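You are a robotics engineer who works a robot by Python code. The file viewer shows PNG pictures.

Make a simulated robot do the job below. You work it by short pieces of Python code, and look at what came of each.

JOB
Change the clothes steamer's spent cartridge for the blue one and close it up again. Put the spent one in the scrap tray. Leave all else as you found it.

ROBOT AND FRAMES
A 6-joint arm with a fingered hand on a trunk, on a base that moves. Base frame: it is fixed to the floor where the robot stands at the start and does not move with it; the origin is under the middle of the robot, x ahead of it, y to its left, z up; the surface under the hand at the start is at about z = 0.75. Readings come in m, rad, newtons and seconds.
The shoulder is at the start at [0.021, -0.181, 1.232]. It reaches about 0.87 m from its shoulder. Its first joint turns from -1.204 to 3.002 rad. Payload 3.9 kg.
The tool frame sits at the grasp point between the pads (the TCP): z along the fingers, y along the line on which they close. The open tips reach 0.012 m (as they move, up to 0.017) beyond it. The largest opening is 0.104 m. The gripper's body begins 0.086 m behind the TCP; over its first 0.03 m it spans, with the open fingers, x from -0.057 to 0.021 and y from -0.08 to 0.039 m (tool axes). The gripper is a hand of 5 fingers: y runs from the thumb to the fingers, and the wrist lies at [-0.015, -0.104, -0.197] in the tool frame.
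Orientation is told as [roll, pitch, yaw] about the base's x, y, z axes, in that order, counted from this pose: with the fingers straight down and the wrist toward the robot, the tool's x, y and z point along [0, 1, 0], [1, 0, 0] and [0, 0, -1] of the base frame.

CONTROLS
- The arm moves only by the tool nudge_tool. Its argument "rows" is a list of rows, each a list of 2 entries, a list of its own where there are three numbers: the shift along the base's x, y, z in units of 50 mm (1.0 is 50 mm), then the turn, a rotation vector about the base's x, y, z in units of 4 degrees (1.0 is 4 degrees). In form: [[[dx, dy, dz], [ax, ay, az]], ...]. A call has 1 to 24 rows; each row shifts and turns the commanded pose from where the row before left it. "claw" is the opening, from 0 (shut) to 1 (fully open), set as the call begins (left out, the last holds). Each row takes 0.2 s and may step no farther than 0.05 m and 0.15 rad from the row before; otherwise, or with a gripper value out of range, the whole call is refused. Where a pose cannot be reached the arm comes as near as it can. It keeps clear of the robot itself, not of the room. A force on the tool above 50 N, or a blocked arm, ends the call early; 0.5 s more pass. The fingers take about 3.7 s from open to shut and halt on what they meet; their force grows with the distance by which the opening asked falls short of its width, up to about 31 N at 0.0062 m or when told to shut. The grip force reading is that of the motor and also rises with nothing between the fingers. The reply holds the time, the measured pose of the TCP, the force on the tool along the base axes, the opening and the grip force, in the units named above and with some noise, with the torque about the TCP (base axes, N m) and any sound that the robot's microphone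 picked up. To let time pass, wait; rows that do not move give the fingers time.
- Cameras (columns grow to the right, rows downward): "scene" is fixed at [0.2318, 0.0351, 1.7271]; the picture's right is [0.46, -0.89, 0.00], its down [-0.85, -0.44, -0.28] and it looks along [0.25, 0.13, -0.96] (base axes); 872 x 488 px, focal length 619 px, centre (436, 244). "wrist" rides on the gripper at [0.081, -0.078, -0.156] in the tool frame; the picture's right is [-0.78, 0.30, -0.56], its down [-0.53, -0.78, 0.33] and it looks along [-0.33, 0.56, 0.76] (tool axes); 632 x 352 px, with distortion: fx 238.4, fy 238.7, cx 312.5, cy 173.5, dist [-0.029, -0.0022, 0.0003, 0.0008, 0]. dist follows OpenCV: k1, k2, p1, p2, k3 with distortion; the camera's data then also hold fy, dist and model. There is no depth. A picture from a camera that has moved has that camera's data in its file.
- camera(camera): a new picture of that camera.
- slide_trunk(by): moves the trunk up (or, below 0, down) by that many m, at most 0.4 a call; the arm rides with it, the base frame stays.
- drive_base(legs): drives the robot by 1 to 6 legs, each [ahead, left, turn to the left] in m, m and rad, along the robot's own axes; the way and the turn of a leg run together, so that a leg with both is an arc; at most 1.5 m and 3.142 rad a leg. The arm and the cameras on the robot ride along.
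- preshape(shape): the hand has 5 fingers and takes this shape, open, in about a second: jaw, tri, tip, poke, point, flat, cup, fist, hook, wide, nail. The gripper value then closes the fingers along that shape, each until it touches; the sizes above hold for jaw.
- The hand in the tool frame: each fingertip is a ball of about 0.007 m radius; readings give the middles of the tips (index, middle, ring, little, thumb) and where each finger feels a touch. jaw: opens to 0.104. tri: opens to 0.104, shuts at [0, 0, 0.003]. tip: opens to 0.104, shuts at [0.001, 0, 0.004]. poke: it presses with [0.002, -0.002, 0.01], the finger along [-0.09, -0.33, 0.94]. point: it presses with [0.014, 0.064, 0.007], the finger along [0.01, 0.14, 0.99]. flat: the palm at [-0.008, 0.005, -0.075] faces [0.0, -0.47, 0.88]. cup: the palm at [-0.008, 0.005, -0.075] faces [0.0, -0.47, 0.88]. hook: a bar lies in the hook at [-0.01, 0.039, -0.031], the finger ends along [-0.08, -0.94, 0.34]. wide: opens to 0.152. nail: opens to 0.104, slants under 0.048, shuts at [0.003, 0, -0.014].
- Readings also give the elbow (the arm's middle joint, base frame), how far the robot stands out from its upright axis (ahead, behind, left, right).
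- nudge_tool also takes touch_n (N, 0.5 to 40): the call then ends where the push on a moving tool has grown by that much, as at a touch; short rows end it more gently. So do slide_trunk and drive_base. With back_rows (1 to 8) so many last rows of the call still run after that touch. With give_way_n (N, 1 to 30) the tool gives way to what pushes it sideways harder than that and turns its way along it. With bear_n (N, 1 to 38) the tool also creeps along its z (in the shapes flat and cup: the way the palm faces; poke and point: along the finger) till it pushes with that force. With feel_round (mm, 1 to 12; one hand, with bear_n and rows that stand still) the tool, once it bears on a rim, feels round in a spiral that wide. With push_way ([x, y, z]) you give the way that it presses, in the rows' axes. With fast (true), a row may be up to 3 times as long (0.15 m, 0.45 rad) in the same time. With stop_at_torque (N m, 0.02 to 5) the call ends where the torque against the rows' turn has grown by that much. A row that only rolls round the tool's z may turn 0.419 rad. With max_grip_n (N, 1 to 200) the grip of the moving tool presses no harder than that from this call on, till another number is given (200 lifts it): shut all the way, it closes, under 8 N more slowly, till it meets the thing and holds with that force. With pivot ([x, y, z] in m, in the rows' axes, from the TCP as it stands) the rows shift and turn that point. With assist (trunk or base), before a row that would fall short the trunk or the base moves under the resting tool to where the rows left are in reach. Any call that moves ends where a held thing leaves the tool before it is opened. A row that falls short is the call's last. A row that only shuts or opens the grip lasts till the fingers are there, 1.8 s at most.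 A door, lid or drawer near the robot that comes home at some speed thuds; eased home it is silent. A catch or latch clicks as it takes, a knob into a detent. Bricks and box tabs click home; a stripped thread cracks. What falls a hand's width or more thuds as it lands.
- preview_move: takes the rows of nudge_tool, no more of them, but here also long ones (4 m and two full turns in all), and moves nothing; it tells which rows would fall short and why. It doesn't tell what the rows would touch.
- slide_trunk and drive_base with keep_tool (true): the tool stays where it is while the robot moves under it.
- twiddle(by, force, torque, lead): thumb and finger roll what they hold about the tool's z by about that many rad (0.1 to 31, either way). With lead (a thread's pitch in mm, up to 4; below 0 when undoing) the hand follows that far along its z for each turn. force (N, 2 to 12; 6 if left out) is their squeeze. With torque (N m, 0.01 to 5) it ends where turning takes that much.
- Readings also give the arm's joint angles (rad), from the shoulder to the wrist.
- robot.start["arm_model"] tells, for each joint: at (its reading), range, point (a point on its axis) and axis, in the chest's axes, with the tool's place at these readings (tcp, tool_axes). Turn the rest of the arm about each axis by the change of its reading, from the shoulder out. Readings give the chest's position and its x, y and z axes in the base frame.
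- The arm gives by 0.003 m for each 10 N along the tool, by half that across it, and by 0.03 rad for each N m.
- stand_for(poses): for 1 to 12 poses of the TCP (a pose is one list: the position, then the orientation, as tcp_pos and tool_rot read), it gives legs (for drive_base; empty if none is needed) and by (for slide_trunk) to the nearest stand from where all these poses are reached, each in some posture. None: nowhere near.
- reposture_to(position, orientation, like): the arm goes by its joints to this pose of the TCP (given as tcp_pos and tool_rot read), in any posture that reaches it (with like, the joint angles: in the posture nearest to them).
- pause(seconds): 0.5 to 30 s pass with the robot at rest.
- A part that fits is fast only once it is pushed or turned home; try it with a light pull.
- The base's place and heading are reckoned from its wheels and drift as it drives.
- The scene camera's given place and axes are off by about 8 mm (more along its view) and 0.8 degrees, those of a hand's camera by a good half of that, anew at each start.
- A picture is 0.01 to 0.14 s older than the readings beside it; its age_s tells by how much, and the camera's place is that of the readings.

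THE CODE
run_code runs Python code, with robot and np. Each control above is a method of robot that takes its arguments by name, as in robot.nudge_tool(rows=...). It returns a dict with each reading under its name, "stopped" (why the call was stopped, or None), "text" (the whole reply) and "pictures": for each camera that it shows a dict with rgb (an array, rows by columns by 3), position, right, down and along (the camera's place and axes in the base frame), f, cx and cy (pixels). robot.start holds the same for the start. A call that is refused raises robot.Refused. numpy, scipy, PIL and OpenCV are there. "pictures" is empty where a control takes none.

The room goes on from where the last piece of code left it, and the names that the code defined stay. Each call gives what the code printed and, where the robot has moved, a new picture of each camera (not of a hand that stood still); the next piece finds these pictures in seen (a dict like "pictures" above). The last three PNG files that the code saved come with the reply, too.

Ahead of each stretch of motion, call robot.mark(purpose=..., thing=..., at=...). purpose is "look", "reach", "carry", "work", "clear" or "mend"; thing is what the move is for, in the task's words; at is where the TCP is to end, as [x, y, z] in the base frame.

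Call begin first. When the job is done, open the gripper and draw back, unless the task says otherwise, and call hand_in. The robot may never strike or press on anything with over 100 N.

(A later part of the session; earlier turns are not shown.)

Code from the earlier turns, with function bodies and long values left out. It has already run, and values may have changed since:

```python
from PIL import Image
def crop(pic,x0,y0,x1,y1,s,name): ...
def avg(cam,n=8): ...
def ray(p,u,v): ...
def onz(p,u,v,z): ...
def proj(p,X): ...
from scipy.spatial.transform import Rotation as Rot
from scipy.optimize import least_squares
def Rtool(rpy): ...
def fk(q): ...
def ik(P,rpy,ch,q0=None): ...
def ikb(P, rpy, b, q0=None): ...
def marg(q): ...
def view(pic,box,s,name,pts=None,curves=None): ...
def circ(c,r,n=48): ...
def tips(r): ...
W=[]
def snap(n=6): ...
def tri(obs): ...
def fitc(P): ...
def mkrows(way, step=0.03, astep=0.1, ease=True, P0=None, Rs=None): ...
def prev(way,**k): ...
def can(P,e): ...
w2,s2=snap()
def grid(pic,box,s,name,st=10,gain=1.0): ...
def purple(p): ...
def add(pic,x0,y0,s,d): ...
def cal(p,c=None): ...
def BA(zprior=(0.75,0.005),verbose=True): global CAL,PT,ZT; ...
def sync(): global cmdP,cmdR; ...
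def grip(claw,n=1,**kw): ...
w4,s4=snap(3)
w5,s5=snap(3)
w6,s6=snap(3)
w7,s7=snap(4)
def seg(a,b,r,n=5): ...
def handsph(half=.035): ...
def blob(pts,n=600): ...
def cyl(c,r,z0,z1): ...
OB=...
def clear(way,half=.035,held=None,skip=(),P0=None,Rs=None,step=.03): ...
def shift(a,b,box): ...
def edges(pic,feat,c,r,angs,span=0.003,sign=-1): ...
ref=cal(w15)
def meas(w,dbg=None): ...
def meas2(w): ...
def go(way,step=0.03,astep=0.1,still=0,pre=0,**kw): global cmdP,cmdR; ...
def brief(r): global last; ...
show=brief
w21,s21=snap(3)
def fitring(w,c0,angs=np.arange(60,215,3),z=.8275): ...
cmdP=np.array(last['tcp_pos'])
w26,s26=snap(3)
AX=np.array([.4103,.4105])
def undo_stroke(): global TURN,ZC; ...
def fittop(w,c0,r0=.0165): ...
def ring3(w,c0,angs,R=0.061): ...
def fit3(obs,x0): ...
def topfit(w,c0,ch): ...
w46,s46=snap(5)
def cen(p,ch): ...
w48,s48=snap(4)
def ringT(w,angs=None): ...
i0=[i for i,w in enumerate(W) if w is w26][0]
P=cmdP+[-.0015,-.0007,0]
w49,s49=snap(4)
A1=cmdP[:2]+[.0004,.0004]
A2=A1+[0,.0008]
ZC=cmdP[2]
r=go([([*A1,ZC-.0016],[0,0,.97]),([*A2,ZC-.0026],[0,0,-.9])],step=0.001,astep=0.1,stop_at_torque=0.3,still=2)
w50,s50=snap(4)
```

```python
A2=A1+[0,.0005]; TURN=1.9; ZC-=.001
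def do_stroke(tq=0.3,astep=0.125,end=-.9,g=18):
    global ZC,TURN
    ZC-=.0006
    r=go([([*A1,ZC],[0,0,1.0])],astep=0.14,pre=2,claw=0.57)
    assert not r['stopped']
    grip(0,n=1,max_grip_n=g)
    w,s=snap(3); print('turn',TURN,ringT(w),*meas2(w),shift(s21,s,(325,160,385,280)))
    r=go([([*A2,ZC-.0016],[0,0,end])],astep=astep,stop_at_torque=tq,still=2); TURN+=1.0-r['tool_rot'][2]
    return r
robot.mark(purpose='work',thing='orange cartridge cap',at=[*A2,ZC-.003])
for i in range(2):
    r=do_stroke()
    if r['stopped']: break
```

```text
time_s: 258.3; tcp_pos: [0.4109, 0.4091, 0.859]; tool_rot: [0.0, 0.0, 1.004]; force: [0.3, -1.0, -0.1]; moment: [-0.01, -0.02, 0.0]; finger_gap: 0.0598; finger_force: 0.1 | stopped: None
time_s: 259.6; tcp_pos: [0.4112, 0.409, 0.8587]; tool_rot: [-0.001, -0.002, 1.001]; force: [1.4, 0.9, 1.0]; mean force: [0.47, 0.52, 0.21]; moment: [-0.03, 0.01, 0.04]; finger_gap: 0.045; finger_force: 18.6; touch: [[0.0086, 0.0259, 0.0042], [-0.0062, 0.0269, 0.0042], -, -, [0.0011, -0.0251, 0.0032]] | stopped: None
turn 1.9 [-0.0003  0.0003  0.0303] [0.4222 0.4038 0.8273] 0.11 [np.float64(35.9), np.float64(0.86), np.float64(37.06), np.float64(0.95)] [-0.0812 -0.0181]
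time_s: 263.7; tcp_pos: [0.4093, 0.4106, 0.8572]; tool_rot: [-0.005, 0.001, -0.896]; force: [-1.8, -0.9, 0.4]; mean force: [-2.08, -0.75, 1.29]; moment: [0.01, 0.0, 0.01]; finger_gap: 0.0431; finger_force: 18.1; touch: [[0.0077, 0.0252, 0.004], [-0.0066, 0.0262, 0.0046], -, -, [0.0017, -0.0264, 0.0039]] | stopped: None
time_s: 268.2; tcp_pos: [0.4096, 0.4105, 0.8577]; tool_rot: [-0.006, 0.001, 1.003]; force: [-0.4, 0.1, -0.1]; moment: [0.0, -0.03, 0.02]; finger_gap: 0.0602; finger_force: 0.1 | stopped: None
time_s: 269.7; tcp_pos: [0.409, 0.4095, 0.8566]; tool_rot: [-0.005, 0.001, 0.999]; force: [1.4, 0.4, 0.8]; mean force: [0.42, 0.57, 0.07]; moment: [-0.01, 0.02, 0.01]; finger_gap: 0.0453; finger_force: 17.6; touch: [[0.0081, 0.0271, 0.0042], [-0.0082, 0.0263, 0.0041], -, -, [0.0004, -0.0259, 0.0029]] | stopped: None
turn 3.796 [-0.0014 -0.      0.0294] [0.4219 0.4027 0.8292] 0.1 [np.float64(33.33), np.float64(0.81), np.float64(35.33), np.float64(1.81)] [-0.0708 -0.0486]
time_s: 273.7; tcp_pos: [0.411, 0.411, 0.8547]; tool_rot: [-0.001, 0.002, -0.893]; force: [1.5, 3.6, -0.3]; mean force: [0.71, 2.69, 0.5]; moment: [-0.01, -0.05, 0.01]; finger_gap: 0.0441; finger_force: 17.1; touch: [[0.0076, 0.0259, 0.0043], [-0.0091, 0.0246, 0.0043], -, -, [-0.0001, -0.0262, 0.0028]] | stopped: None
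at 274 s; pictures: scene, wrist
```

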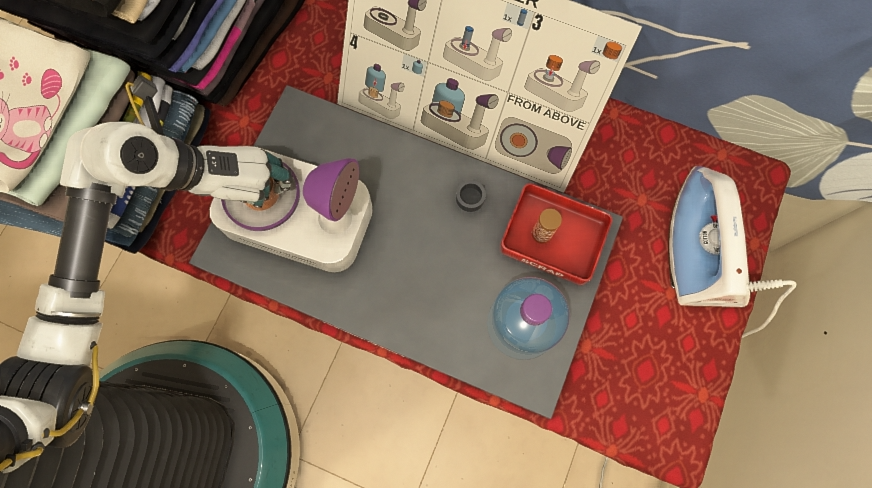

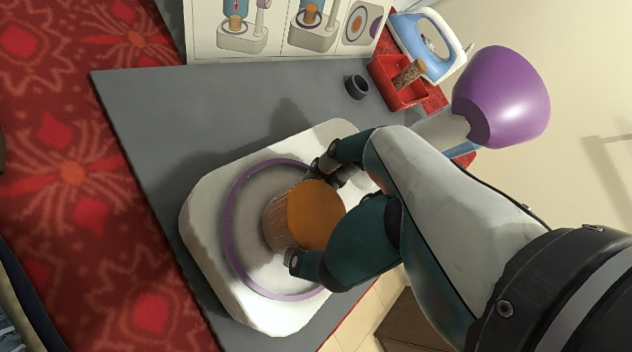

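```python
def meas3(w):
    p=dict(ref); a=w['rgb'].astype(float); c=np.array([.4215,.4025,.827]); h=.037
    for it in range(3):
        er=edges(p,a[...,1],c,.0612,np.radians(np.arange(50,205,2)),.0025 if it==0 else .0015,sign=1)
        c=least_squares(lambda x:np.linalg.norm(np.array([onz(p,*e,x[2]) for e in er])[:,:2]-x[:2],axis=1)-.0612,c,loss='soft_l1',f_scale=.0002).x
    for it in range(3):
        E=edges(p,a[...,0]-a[...,2],c+[0,0,h],.0272,np.radians(np.arange(-32,70,2)),.003 if it==0 else .002,sign=-1)
        t=least_squares(lambda x:np.linalg.norm(np.array([onz(p,*e,c[2]+x[0]) for e in E])[:,:2]-c[:2],axis=1)-.0272,[h],loss='soft_l1',f_scale=.0002); h=t.x[0]
    return c,round(h*1000,2),round(np.std(t.fun)*1000,2)
meas2=meas3
robot.mark(purpose='work',thing='orange cartridge cap',at=[*A2,ZC-.003])
for i in range(2):
    r=do_stroke()
    if r['stopped']: break
for w in W:
    rr=w['r']
    if abs(rr['tool_rot'][2]-.97)<.06 and rr['tcp_pos'][2]<.865: print(rr['time_s'],*meas3(w))
print(TURN)
```

```text
time_s: 278.2; tcp_pos: [0.4088, 0.4086, 0.8564]; tool_rot: [-0.005, -0.001, 1.006]; force: [0.2, 0.3, 0.1]; moment: [0.04, 0.0, -0.01]; finger_gap: 0.0597; finger_force: 0.0 | stopped: None
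time_s: 279.5; tcp_pos: [0.4091, 0.4082, 0.8559]; tool_rot: [-0.005, 0.0, 1.004]; force: [2.0, -1.1, -0.3]; mean force: [0.29, 0.11, 0.02]; moment: [-0.04, -0.01, 0.02]; finger_gap: 0.0459; finger_force: 18.0; touch: [[0.0063, 0.0259, 0.0042], [-0.0071, 0.0267, 0.0039], -, -, [0.0013, -0.0267, 0.0028]] | stopped: None
turn 5.689 [-0.0004  0.0005  0.0289] [0.4222 0.4039 0.8297] 37.85 0.32 [-0.0467  0.0055]
time_s: 283.5; tcp_pos: [0.4098, 0.4093, 0.8567]; tool_rot: [-0.003, -0.001, -0.888]; force: [-2.3, 0.4, 2.1]; mean force: [-2.67, 0.46, 1.16]; moment: [0.02, 0.04, 0.0]; finger_gap: 0.0442; finger_force: 18.1; touch: [[0.0067, 0.0265, 0.0039], [-0.0074, 0.0248, 0.0038], -, -, [0.0018, -0.027, 0.0027]] | stopped: None
time_s: 288.0; tcp_pos: [0.4098, 0.4096, 0.8568]; tool_rot: [-0.007, -0.003, 1.011]; force: [-0.8, 0.8, 0.0]; moment: [0.0, -0.01, -0.01]; finger_gap: 0.0597; finger_force: 0.0 | stopped: None
time_s: 289.5; tcp_pos: [0.4106, 0.4099, 0.8576]; tool_rot: [-0.008, -0.004, 1.008]; force: [1.1, 1.1, -0.5]; mean force: [0.45, 0.75, 0.08]; moment: [-0.02, -0.06, -0.01]; finger_gap: 0.045; finger_force: 17.8; touch: [[0.0086, 0.0258, 0.0043], [-0.0076, 0.0271, 0.0038], -, -, [0.0005, -0.0259, 0.0028]] | stopped: None
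turn 7.577 [-0.0008 -0.0001  0.0296] [0.4218 0.4032 0.8288] 37.01 0.38 [-0.0401 -0.0211]
time_s: 293.5; tcp_pos: [0.408, 0.4115, 0.8554]; tool_rot: [-0.002, 0.001, -0.887]; force: [1.6, 1.0, 2.9]; mean force: [1.85, 1.2, 2.13]; moment: [-0.02, -0.04, 0.02]; finger_gap: 0.0442; finger_force: 18.0; touch: [[0.0091, 0.0257, 0.0034], [-0.0079, 0.0268, 0.0042], -, -, [0.0015, -0.0258, 0.0029]] | stopped: None
40.9 [0.421  0.4034 0.8285] 34.98 0.39
42.2 [0.4215 0.4035 0.828 ] 35.09 0.43
49.1 [0.4211 0.4025 0.8276] 35.26 0.48
55.7 [0.421  0.4026 0.8278] 35.79 0.41
110.8 [0.4207 0.4016 0.826 ] 36.61 0.38
122.0 [0.4211 0.4011 0.8253] 37.73 0.39
133.0 [0.4213 0.4019 0.8253] 38.52 0.38
144.0 [0.4219 0.4022 0.8241] 39.32 0.33
154.8 [0.4213 0.4018 0.8238] 40.39 0.31
166.0 [0.4211 0.401  0.8221] 43.22 0.61
247.9 [0.4211 0.4027 0.825 ] 41.2 0.4
259.6 [0.4221 0.4039 0.828 ] 39.81 0.34
269.7 [0.4219 0.4027 0.8291] 38.83 0.29
279.5 [0.4222 0.4039 0.8297] 37.85 0.32
289.5 [0.4218 0.4032 0.8288] 37.01 0.38
9.464
at 294 s; pictures: scene, wrist
```

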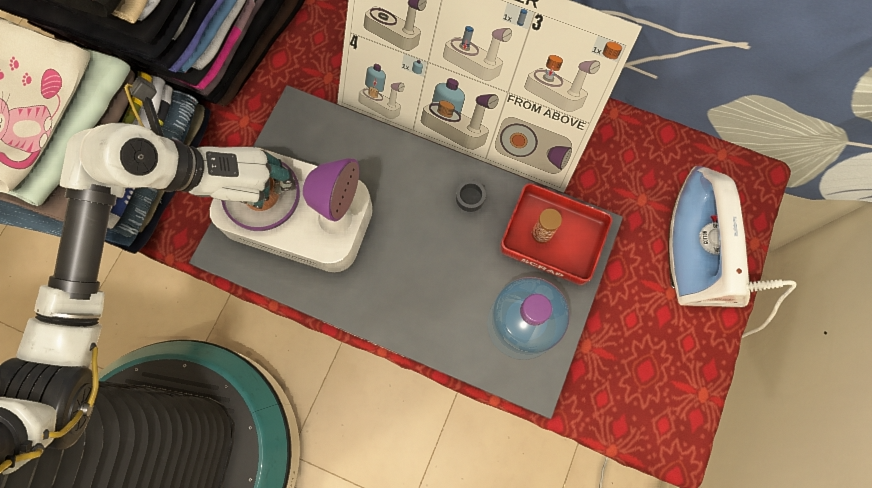

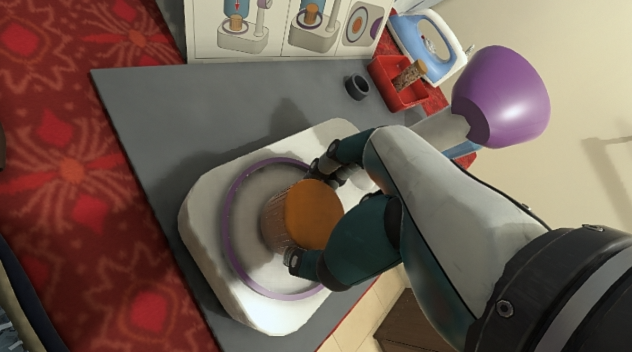

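```python
robot.mark(purpose='work',thing='orange cartridge cap',at=[*A2,ZC-.003])
ZC-=.0005
r=do_stroke(astep=0.11)
if not r['stopped']:
    ZC-=.001
    r=go([([*A1,ZC],[0,0,1.0])],astep=0.14,pre=2,claw=0.57)
    grip(0,n=2,max_grip_n=22)
    w,s=snap(3); print('turn',TURN,*meas3(w),shift(s21,s,(325,160,385,280)))
    r=go([([*A1,ZC-.0005],[0,0,.4])],astep=0.07,stop_at_torque=0.3)
    if not r['stopped']:
        r=go([([*A2,ZC-.001],[0,0,-.4])],astep=0.036,stop_at_torque=0.35)
    w51,s51=snap(4); print(*meas3(w51),shift(s21,s51,(325,160,385,280)))
```

```text
time_s: 298.0; tcp_pos: [0.4112, 0.409, 0.8562]; tool_rot: [-0.002, -0.002, 1.01]; force: [-0.2, -0.3, 0.1]; moment: [-0.01, 0.01, 0.0]; finger_gap: 0.0599; finger_force: 0.1 | stopped: None
time_s: 299.5; tcp_pos: [0.4112, 0.4093, 0.8561]; tool_rot: [0.0, -0.004, 1.008]; force: [0.3, 0.5, 0.5]; mean force: [0.02, 0.39, 0.05]; moment: [0.0, -0.01, 0.0]; finger_gap: 0.0452; finger_force: 17.8; touch: [[0.0068, 0.0276, 0.0038], [-0.0067, 0.0251, 0.0037], -, -, [-0.0007, -0.0273, 0.0032]] | stopped: None
turn 9.464 [-0.0003 -0.      0.029 ] [0.4218 0.4038 0.8291] 36.25 0.44 [-0.0436  0.0086]
time_s: 303.9; tcp_pos: [0.4098, 0.4103, 0.8557]; tool_rot: [-0.001, 0.001, -0.893]; force: [-0.9, 1.2, 3.4]; mean force: [-0.99, 1.27, 3.43]; moment: [0.04, 0.02, 0.02]; finger_gap: 0.0437; finger_force: 17.3; touch: [[0.0076, 0.0265, 0.0041], [-0.0086, 0.0241, 0.0027], -, -, [-0.0026, -0.0277, 0.0027]] | stopped: None
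time_s: 308.4; tcp_pos: [0.4098, 0.4109, 0.8546]; tool_rot: [-0.001, 0.002, 1.016]; force: [0.8, -0.2, 0.0]; moment: [0.0, -0.01, 0.02]; finger_gap: 0.0612; finger_force: 0.0 | stopped: None
time_s: 310.1; tcp_pos: [0.4102, 0.4109, 0.8541]; tool_rot: [-0.001, 0.003, 1.013]; force: [0.2, 0.3, 0.9]; mean force: [0.42, 0.55, 0.17]; moment: [0.01, 0.02, 0.0]; finger_gap: 0.0432; finger_force: 21.9; touch: [[0.0092, 0.0261, 0.0041], [-0.0068, 0.0282, 0.0034], -, -, [0.001, -0.0252, 0.0029]] | stopped: None
turn 11.357000000000001 [0.4221 0.4034 0.8318] 35.04 0.4 [-0.0198  0.0158]
time_s: 312.5; tcp_pos: [0.4098, 0.41, 0.8542]; tool_rot: [-0.001, 0.0, 0.41]; force: [-0.2, 2.2, 2.7]; moment: [0.0, -0.02, 0.04]; finger_gap: 0.0428; finger_force: 21.9; touch: [[0.0082, 0.0257, 0.0043], [-0.0069, 0.0278, 0.0028], -, -, [0.0009, -0.026, 0.0027]] | stopped: None
time_s: 319.0; tcp_pos: [0.4101, 0.4104, 0.854]; tool_rot: [-0.004, -0.002, -0.213]; force: [0.5, 0.5, 1.1]; moment: [0.0, 0.07, 0.39]; finger_gap: 0.0421; finger_force: 22.0; touch: [[0.0084, 0.0253, 0.0044], [-0.0069, 0.0256, 0.0023], -, -, [0.0006, -0.0261, 0.0033]] | stopped: stopped in row 21: the torque grew by the amount asked; the commanded pose is now the measured one
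[0.4214 0.403  0.8327] 34.07 0.47 [-0.0375  0.0561]
at 319 s; pictures: scene, wrist
```

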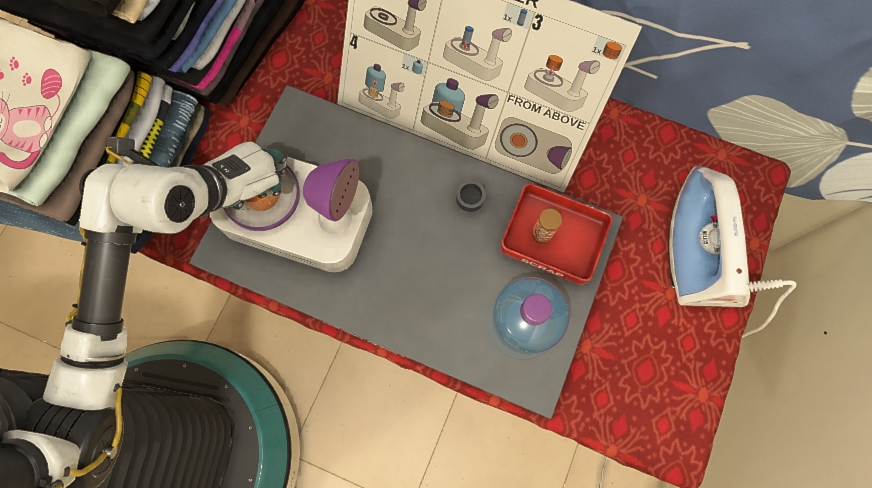

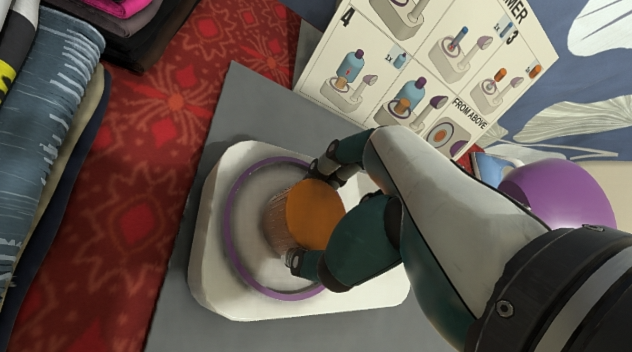

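```python
robot.mark(purpose='clear',thing='orange cartridge cap',at=[.41,.41,.915])
r=grip(0.62)
r=robot.slide_trunk(by=0.062); show(r); sync(); cmdR=Rot.from_euler('xyz',r['tool_rot'])
WAY=[([.47,.395,.975],[0,0,-.2]),([.55,.28,1.015],[0,0,-.2]),([.525,.12,1.0],[0,0,-.27]),([.45,0.0,.955],[0,0,-.3]),([.423,-.037,.933],[0,0,-.3])]
OB.pop('cap'); clear(WAY,half=.04); prev(WAY+[([.423,-.037,.895],None)])
```

```text
time_s: 320.3; tcp_pos: [0.4101, 0.4107, 0.853]; tool_rot: [-0.003, -0.001, -0.226]; force: [0.3, 0.1, 0.2]; mean force: [-0.05, 0.02, 0.57]; moment: [0.01, -0.01, 0.01]; finger_gap: 0.0657; finger_force: 0.1 | stopped: None
time_s: 321.6; tcp_pos: [0.4086, 0.4098, 0.9134]; tool_rot: [-0.003, -0.001, -0.226]; force: [0.2, 0.6, -0.5]; moment: [-0.01, 0.0, -0.01]; finger_gap: 0.0656; finger_force: 0.1 | stopped: None
21 rows {'head': (0.032, 1), 'stem': (0.04, 1), 'base': (0.087, 1), 'tank': (0.022, 21), 'card': (0.161, 8), 'spent': (0.117, 20)}
every row is in reach
fingertips at the last pose, as now bent (base frame): [[0.466, -0.04, 0.893], [0.46, -0.057, 0.893], [0.411, -0.058, 0.952], [0.407, -0.068, 0.959], [0.386, -0.024, 0.894]]
at 322 s; pictures: scene, wrist
```

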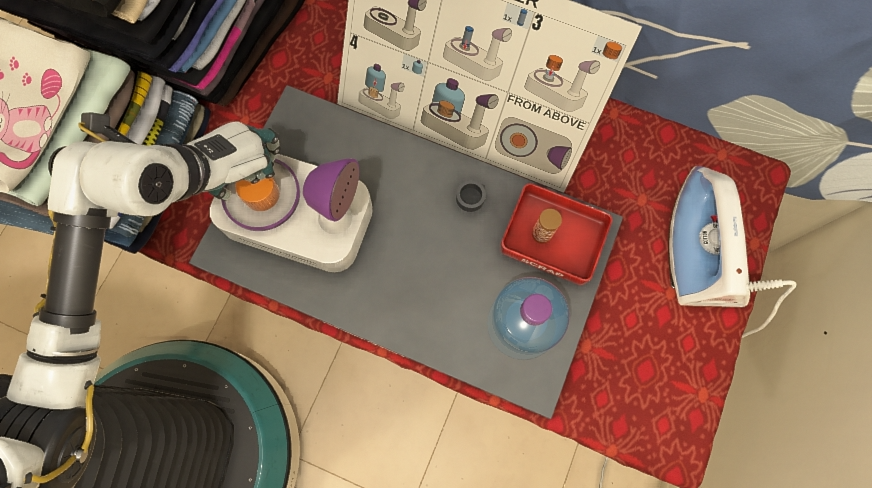

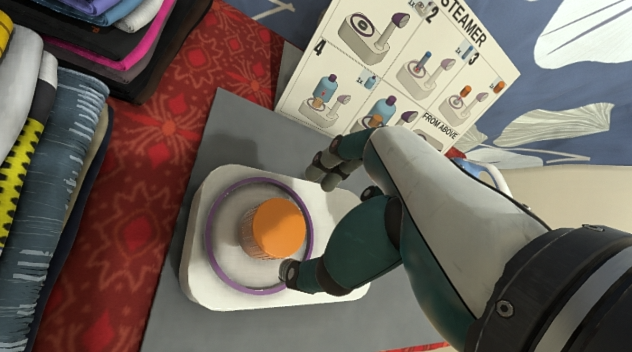

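```python
robot.mark(purpose='reach',thing='water tank',at=[.423,-.037,.897])
r=go(WAY,step=0.032)
w52,s52=snap(4)
def knobfit(w,c0,z):
    p=cal(w); a=w['rgb'].astype(float); s=a.sum(2)+1; f=(a[...,0]-a[...,1])/s; c=np.array(c0)
    for span in (.007,.003,.002):
        E=edges(p,f,[c[0],c[1],z],.019,w['r']['tool_rot'][2]+np.radians(np.arange(-130,40,4)),span); P=np.array([onz(p,*e,z) for e in E])
        s_=least_squares(lambda x:np.linalg.norm(P[:,:2]-x,axis=1)-.0188,c,loss='soft_l1',f_scale=.0003); c=s_.x
    return c,np.median(np.abs(s_.fun))
kc=knobfit(w52,[.423,-.038],.906); print(kc, knobfit(w2,[.4213,.4032],.968))
view(cal(w52),(200,130,400,330),5,'a.png',tips(r),[circ([*kc[0],.906],.0188),circ([*kc[0],.879],.0188),circ([*kc[0],.755],.054)])
im=Image.new('RGB',(1440,600))
for i,(w,b) in enumerate(((s7,(233,158,305,218)),(s52,(224,161,296,221)))):
    im.paste(Image.fromarray(w['rgb']).crop(b).resize((720,600),Image.LANCZOS),(i%2*720,0))
im.save('b.png')
```

```text
time_s: 326.1; tcp_pos: [0.4235, -0.0366, 0.9346]; tool_rot: [0.0, -0.003, -0.3]; force: [0.4, -0.6, -0.7]; moment: [0.01, 0.0, 0.02]; finger_gap: 0.0656; finger_force: 0.0 | stopped: None
(array([ 0.4219, -0.0375]), np.float64(0.00015917821050428008)) (array([0.4206, 0.4027]), np.float64(0.000151346557734907))
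at 326 s; pictures: scene, wrist, a.png, b.png
```

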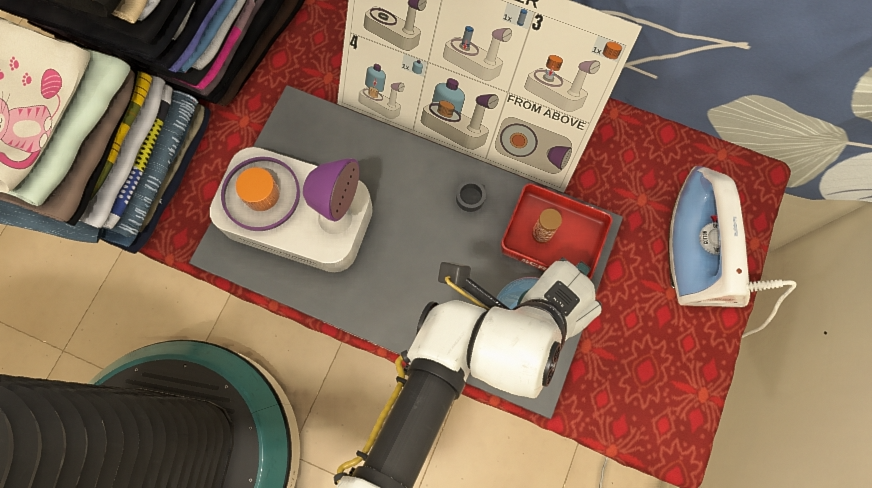

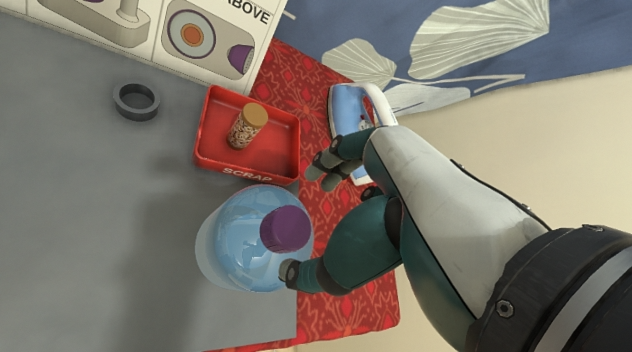

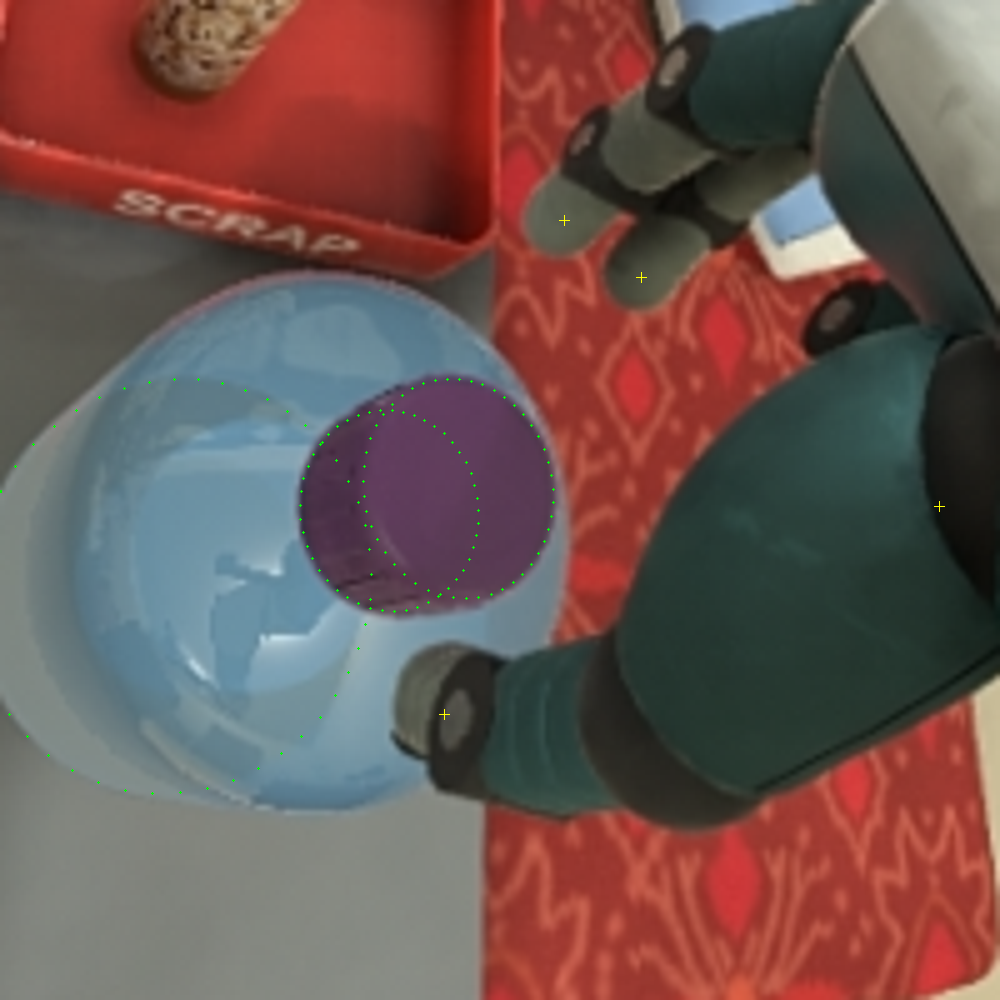

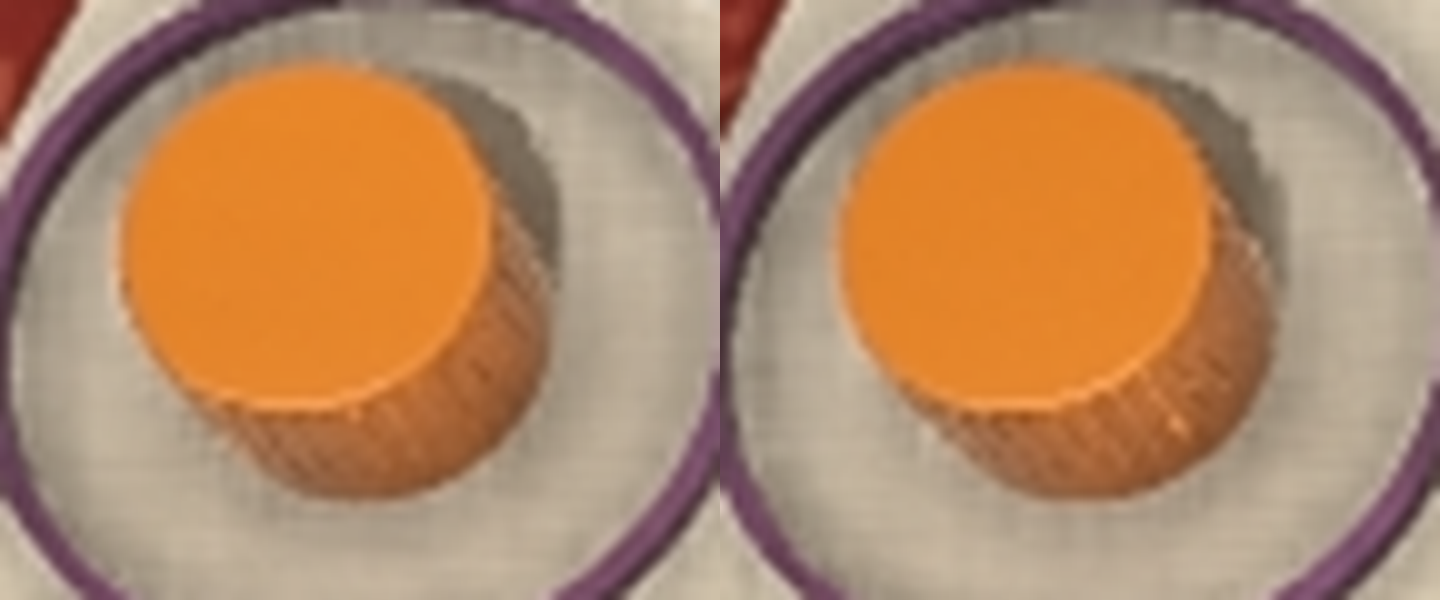

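```python
sync()
robot.mark(purpose='reach',thing='water tank',at=[.4222,-.0367,.897])
r=go([([.4222,-.0367,.8965],[0,0.001,-.3])],step=0.015,claw=0.56)
r=grip(0,n=4,max_grip_n=22); print(r['fingertips'])
w53,s53=snap(3)
TW2=[([.424,-.034,.925],[0,0,-.3]),([.46,.03,.98],[0,0,-.28]),([.535,.125,1.022],[0,0,-.15]),([.575,.255,1.035],[0,0,.1]),([.525,.375,1.04],[0,0,.32]),([.425,.409,1.036],[0,0,.44]),([.41,.411,1.02],[0,0,.44]),([.41,.411,.985],[0,0,.44])]
prev(TW2,step=0.036)
```

```text
time_s: 328.0; tcp_pos: [0.4234, -0.0356, 0.8968]; tool_rot: [-0.001, -0.003, -0.3]; force: [0.0, -0.3, -0.3]; moment: [0.01, -0.01, -0.01]; finger_gap: 0.0576; finger_force: 0.1 | stopped: None
time_s: 330.5; tcp_pos: [0.4233, -0.0357, 0.8967]; tool_rot: [-0.001, -0.003, -0.3]; force: [0.4, -1.0, 0.2]; mean force: [0.19, 0.11, 0.05]; moment: [-0.01, -0.02, -0.04]; finger_gap: 0.0293; finger_force: 20.2; touch: [[0.007, 0.0154, 0.0043], [-0.0077, 0.0171, 0.0036], -, -, [-0.0013, -0.0209, 0.0022]] | stopped: None
[[0.0091, 0.0205, 0.0047], [-0.0088, 0.0231, 0.0047], [-0.0255, -0.0071, -0.064], [-0.0368, -0.0066, -0.0699], [0.0001, -0.0259, 0.0026]]
every row is in reach
fingertips at the last pose, as now bent (base frame): [[0.426, 0.428, 0.982], [0.436, 0.413, 0.982], [0.417, 0.386, 1.05], [0.421, 0.375, 1.056], [0.389, 0.401, 0.983]]
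at 331 s; pictures: scene, wrist
```

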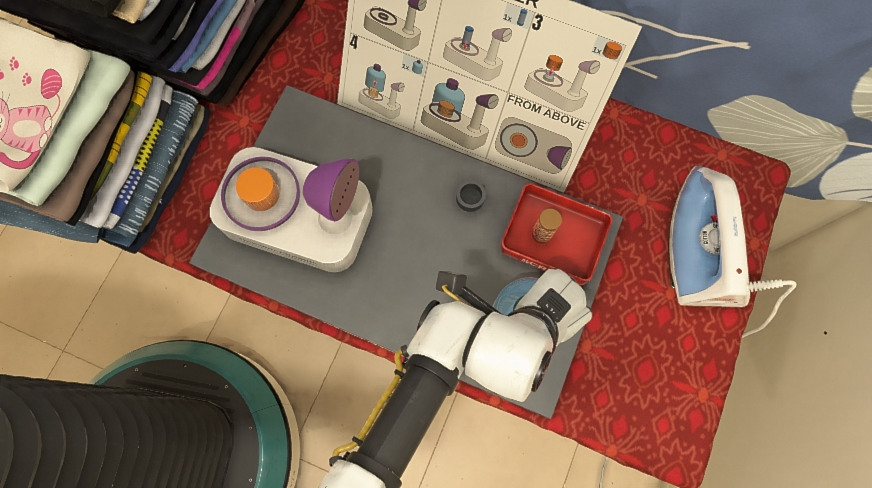

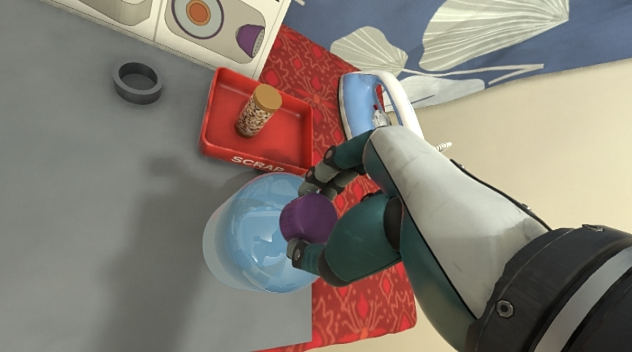

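```python
robot.mark(purpose='carry',thing='water tank',at=[.41,.411,.959])
r=go(TW2[:-1],step=0.032)
w54,s54=snap(4)
for n,w in dict(w5=w5,w6=w6,w54=w54).items():
    c0=AX if w is w54 else [.421,.403]
    print(n,w['r']['tcp_pos'],fitring(w,c0,np.arange(95,195,3)))
im=Image.new('RGB',(1440,1200))
for i,w in enumerate((w6,w54)):
    im.paste(Image.fromarray(w['rgb']).crop((175,175,319,295)).resize((720,600),Image.LANCZOS),(i%2*720,0))
for i,(w,b) in enumerate(((s6,(209,133,329,233)),(s54,(200,136,320,236)))):
    im.paste(Image.fromarray(w['rgb']).crop(b).resize((720,600),Image.LANCZOS),(i%2*720,600))
im.save('a.png')
```

```text
time_s: 335.4; tcp_pos: [0.4102, 0.4131, 1.0224]; tool_rot: [0.002, -0.003, 0.44]; force: [0.3, -0.8, -2.0]; moment: [0.02, 0.01, 0.0]; finger_gap: 0.0283; finger_force: 22.1; touch: [[0.006, 0.0167, 0.004], [-0.008, 0.0188, 0.004], -, -, [-0.0014, -0.0198, 0.0035]] | stopped: None
w5 [0.4192, 0.4035, 0.9786] (array([0.4205, 0.4036, 0.0593]), np.float64(0.00011973868376996418))
w6 [0.4207, 0.4036, 1.0409] (array([0.4202, 0.4042, 0.0597]), np.float64(0.0001465793064237779))
w54 [0.4102, 0.4131, 1.0224] (array([0.4099, 0.4107, 0.0592]), np.float64(0.00011509576307951269))
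at 335 s; pictures: scene, wrist, a.png
```

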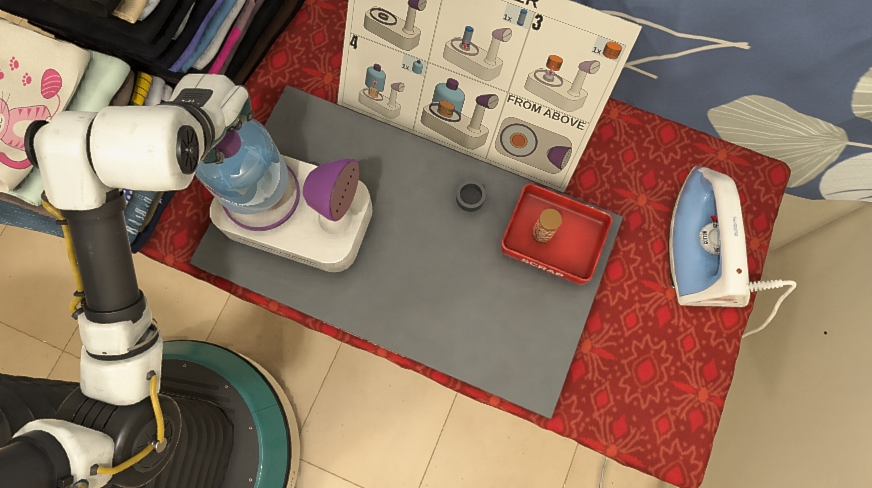

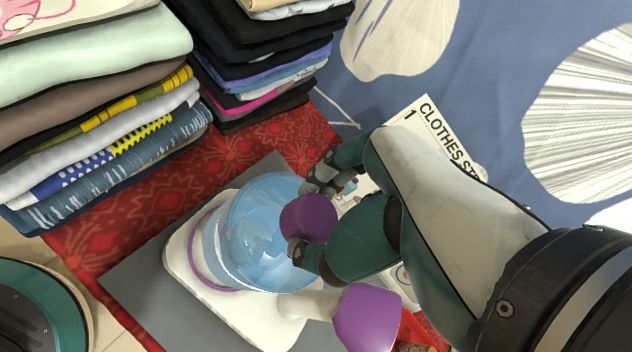

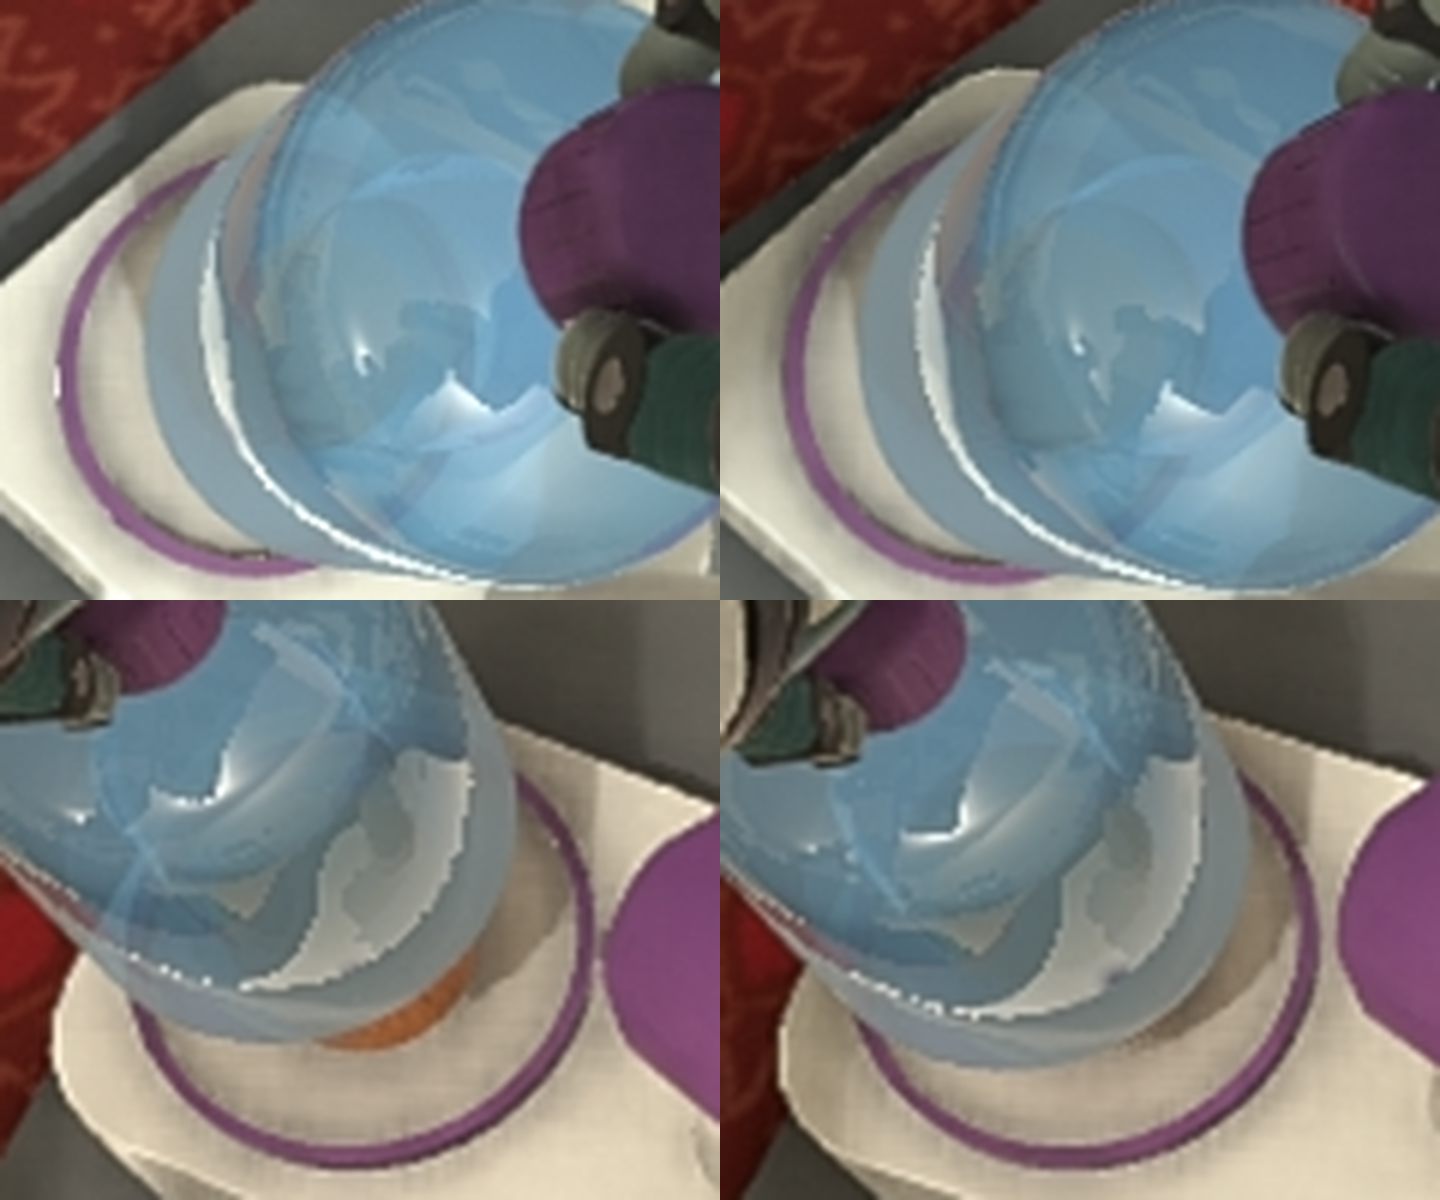

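```python
sync(); P=cmdP+[0.0002,-.0036,0]
robot.mark(purpose='carry',thing='water tank',at=[P[0],P[1],.959])
r=go([([P[0],P[1],1.005],None),([P[0],P[1],.977],None)],step=0.012)
w55,s55=snap(4)
for n,w in dict(w5=w5,w55=w55).items():
    c0=AX if w is w55 else [.421,.403]
    print(n,w['r']['tcp_pos'],fitring(w,c0,np.arange(95,195,3)))
im=Image.new('RGB',(1440,1200))
for i,w in enumerate((w5,w55)):
    im.paste(Image.fromarray(w['rgb']).crop((175,180,319,300)).resize((720,600),Image.LANCZOS),(i%2*720,0))
for i,(w,b) in enumerate(((s5,(224,160,314,235)),(s55,(215,163,305,238)))):
    im.paste(Image.fromarray(w['rgb']).crop(b).resize((720,600),Image.LANCZOS),(i%2*720,600))
im.save('a.png')
```

```text
time_s: 337.5; tcp_pos: [0.4121, 0.407, 0.975]; tool_rot: [0.003, -0.003, 0.44]; force: [-0.6, 0.0, -2.6]; moment: [0.03, 0.0, 0.01]; finger_gap: 0.0283; finger_force: 21.7; touch: [[0.0071, 0.0174, 0.004], [-0.0077, 0.018, 0.0041], -, -, [0.0004, -0.0202, 0.0036]] | stopped: None
w5 [0.4192, 0.4035, 0.9786] (array([0.4205, 0.4036, 0.0593]), np.float64(0.00011973868376996418))
w55 [0.4121, 0.407, 0.975] (array([0.4107, 0.4105, 0.0597]), np.float64(0.00020283370730316466))
at 338 s; pictures: scene, wrist, a.png
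```

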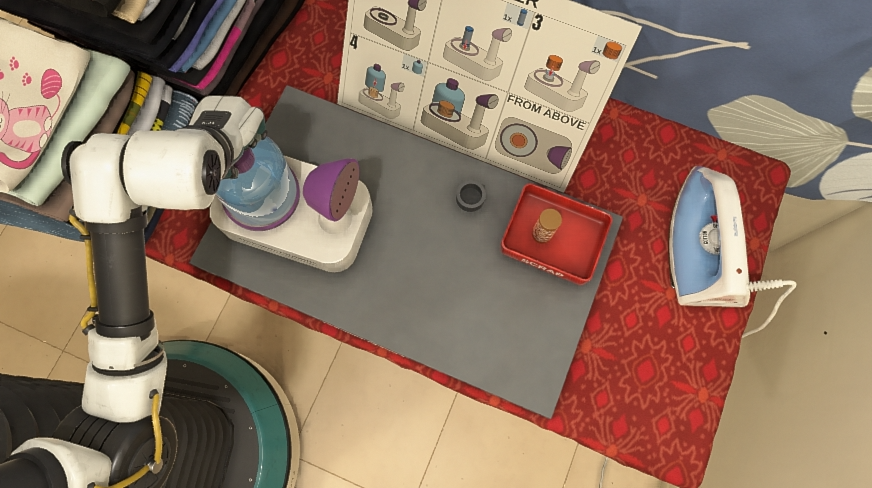

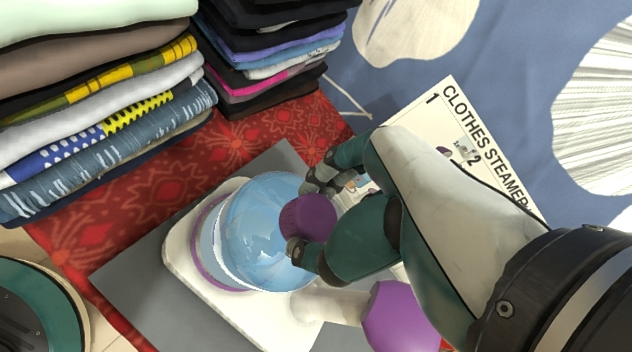

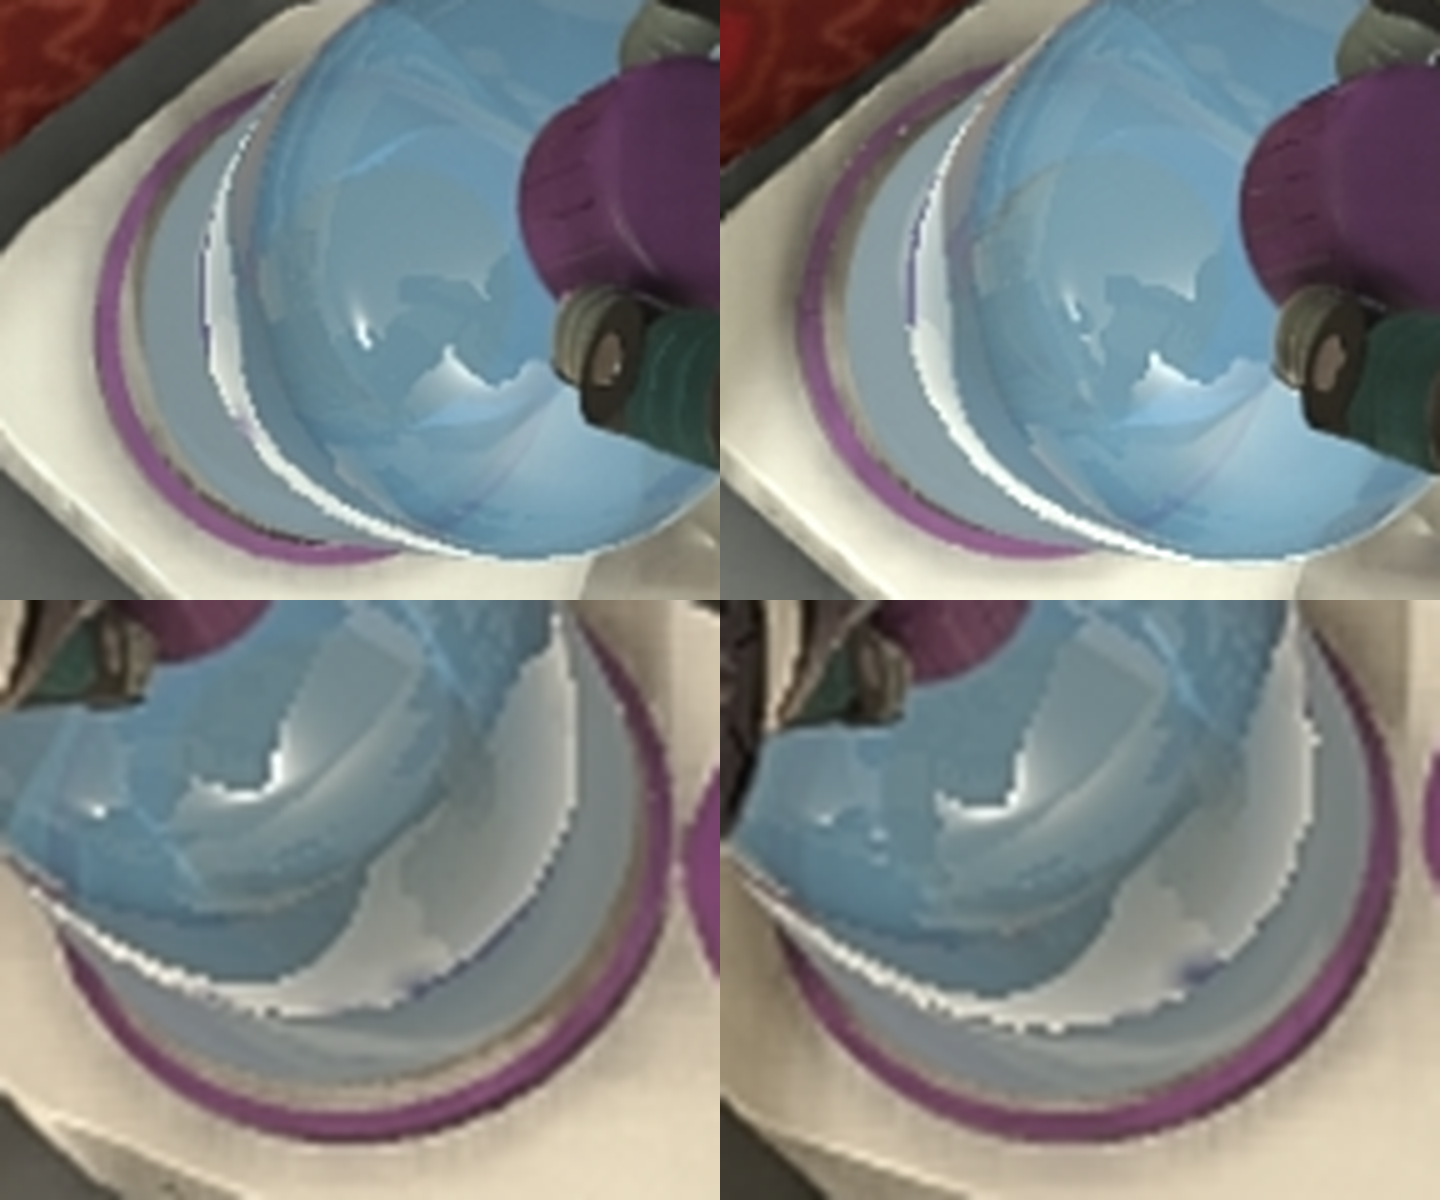

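```python
P=cmdP+[.0008,.0014,0]
robot.mark(purpose='carry',thing='water tank',at=[P[0],P[1],.959])
r=go([([P[0],P[1],.974],None),([P[0],P[1],.950],None)],step=0.0017,touch_n=6)
w56,s56=snap(4)
im=Image.new('RGB',(1440,1200))
for i,w in enumerate((w4,w56)):
    im.paste(Image.fromarray(w['rgb']).crop((175,180,319,300)).resize((720,600),Image.LANCZOS),(i%2*720,0))
for i,(w,b) in enumerate(((s4,(224,160,314,235)),(s56,(215,163,305,238)))):
    im.paste(Image.fromarray(w['rgb']).crop(b).resize((720,600),Image.LANCZOS),(i%2*720,600))
im.save('a.png')
```

```text
time_s: 339.9; tcp_pos: [0.4127, 0.4091, 0.9687]; tool_rot: [0.003, -0.003, 0.44]; force: [-0.7, 1.6, 1.1]; moment: [0.01, 0.02, -0.01]; finger_gap: 0.0283; finger_force: 22.4; touch: [[0.0071, 0.0169, 0.0038], [-0.008, 0.0183, 0.0045], -, -, [0.0, -0.02, 0.0032]] | stopped: stopped in row 9: the force on the tool changed by as much as was asked; the commanded pose now lies on the row's line, as far along as the tool got
at 340 s; pictures: scene, wrist, a.png
```

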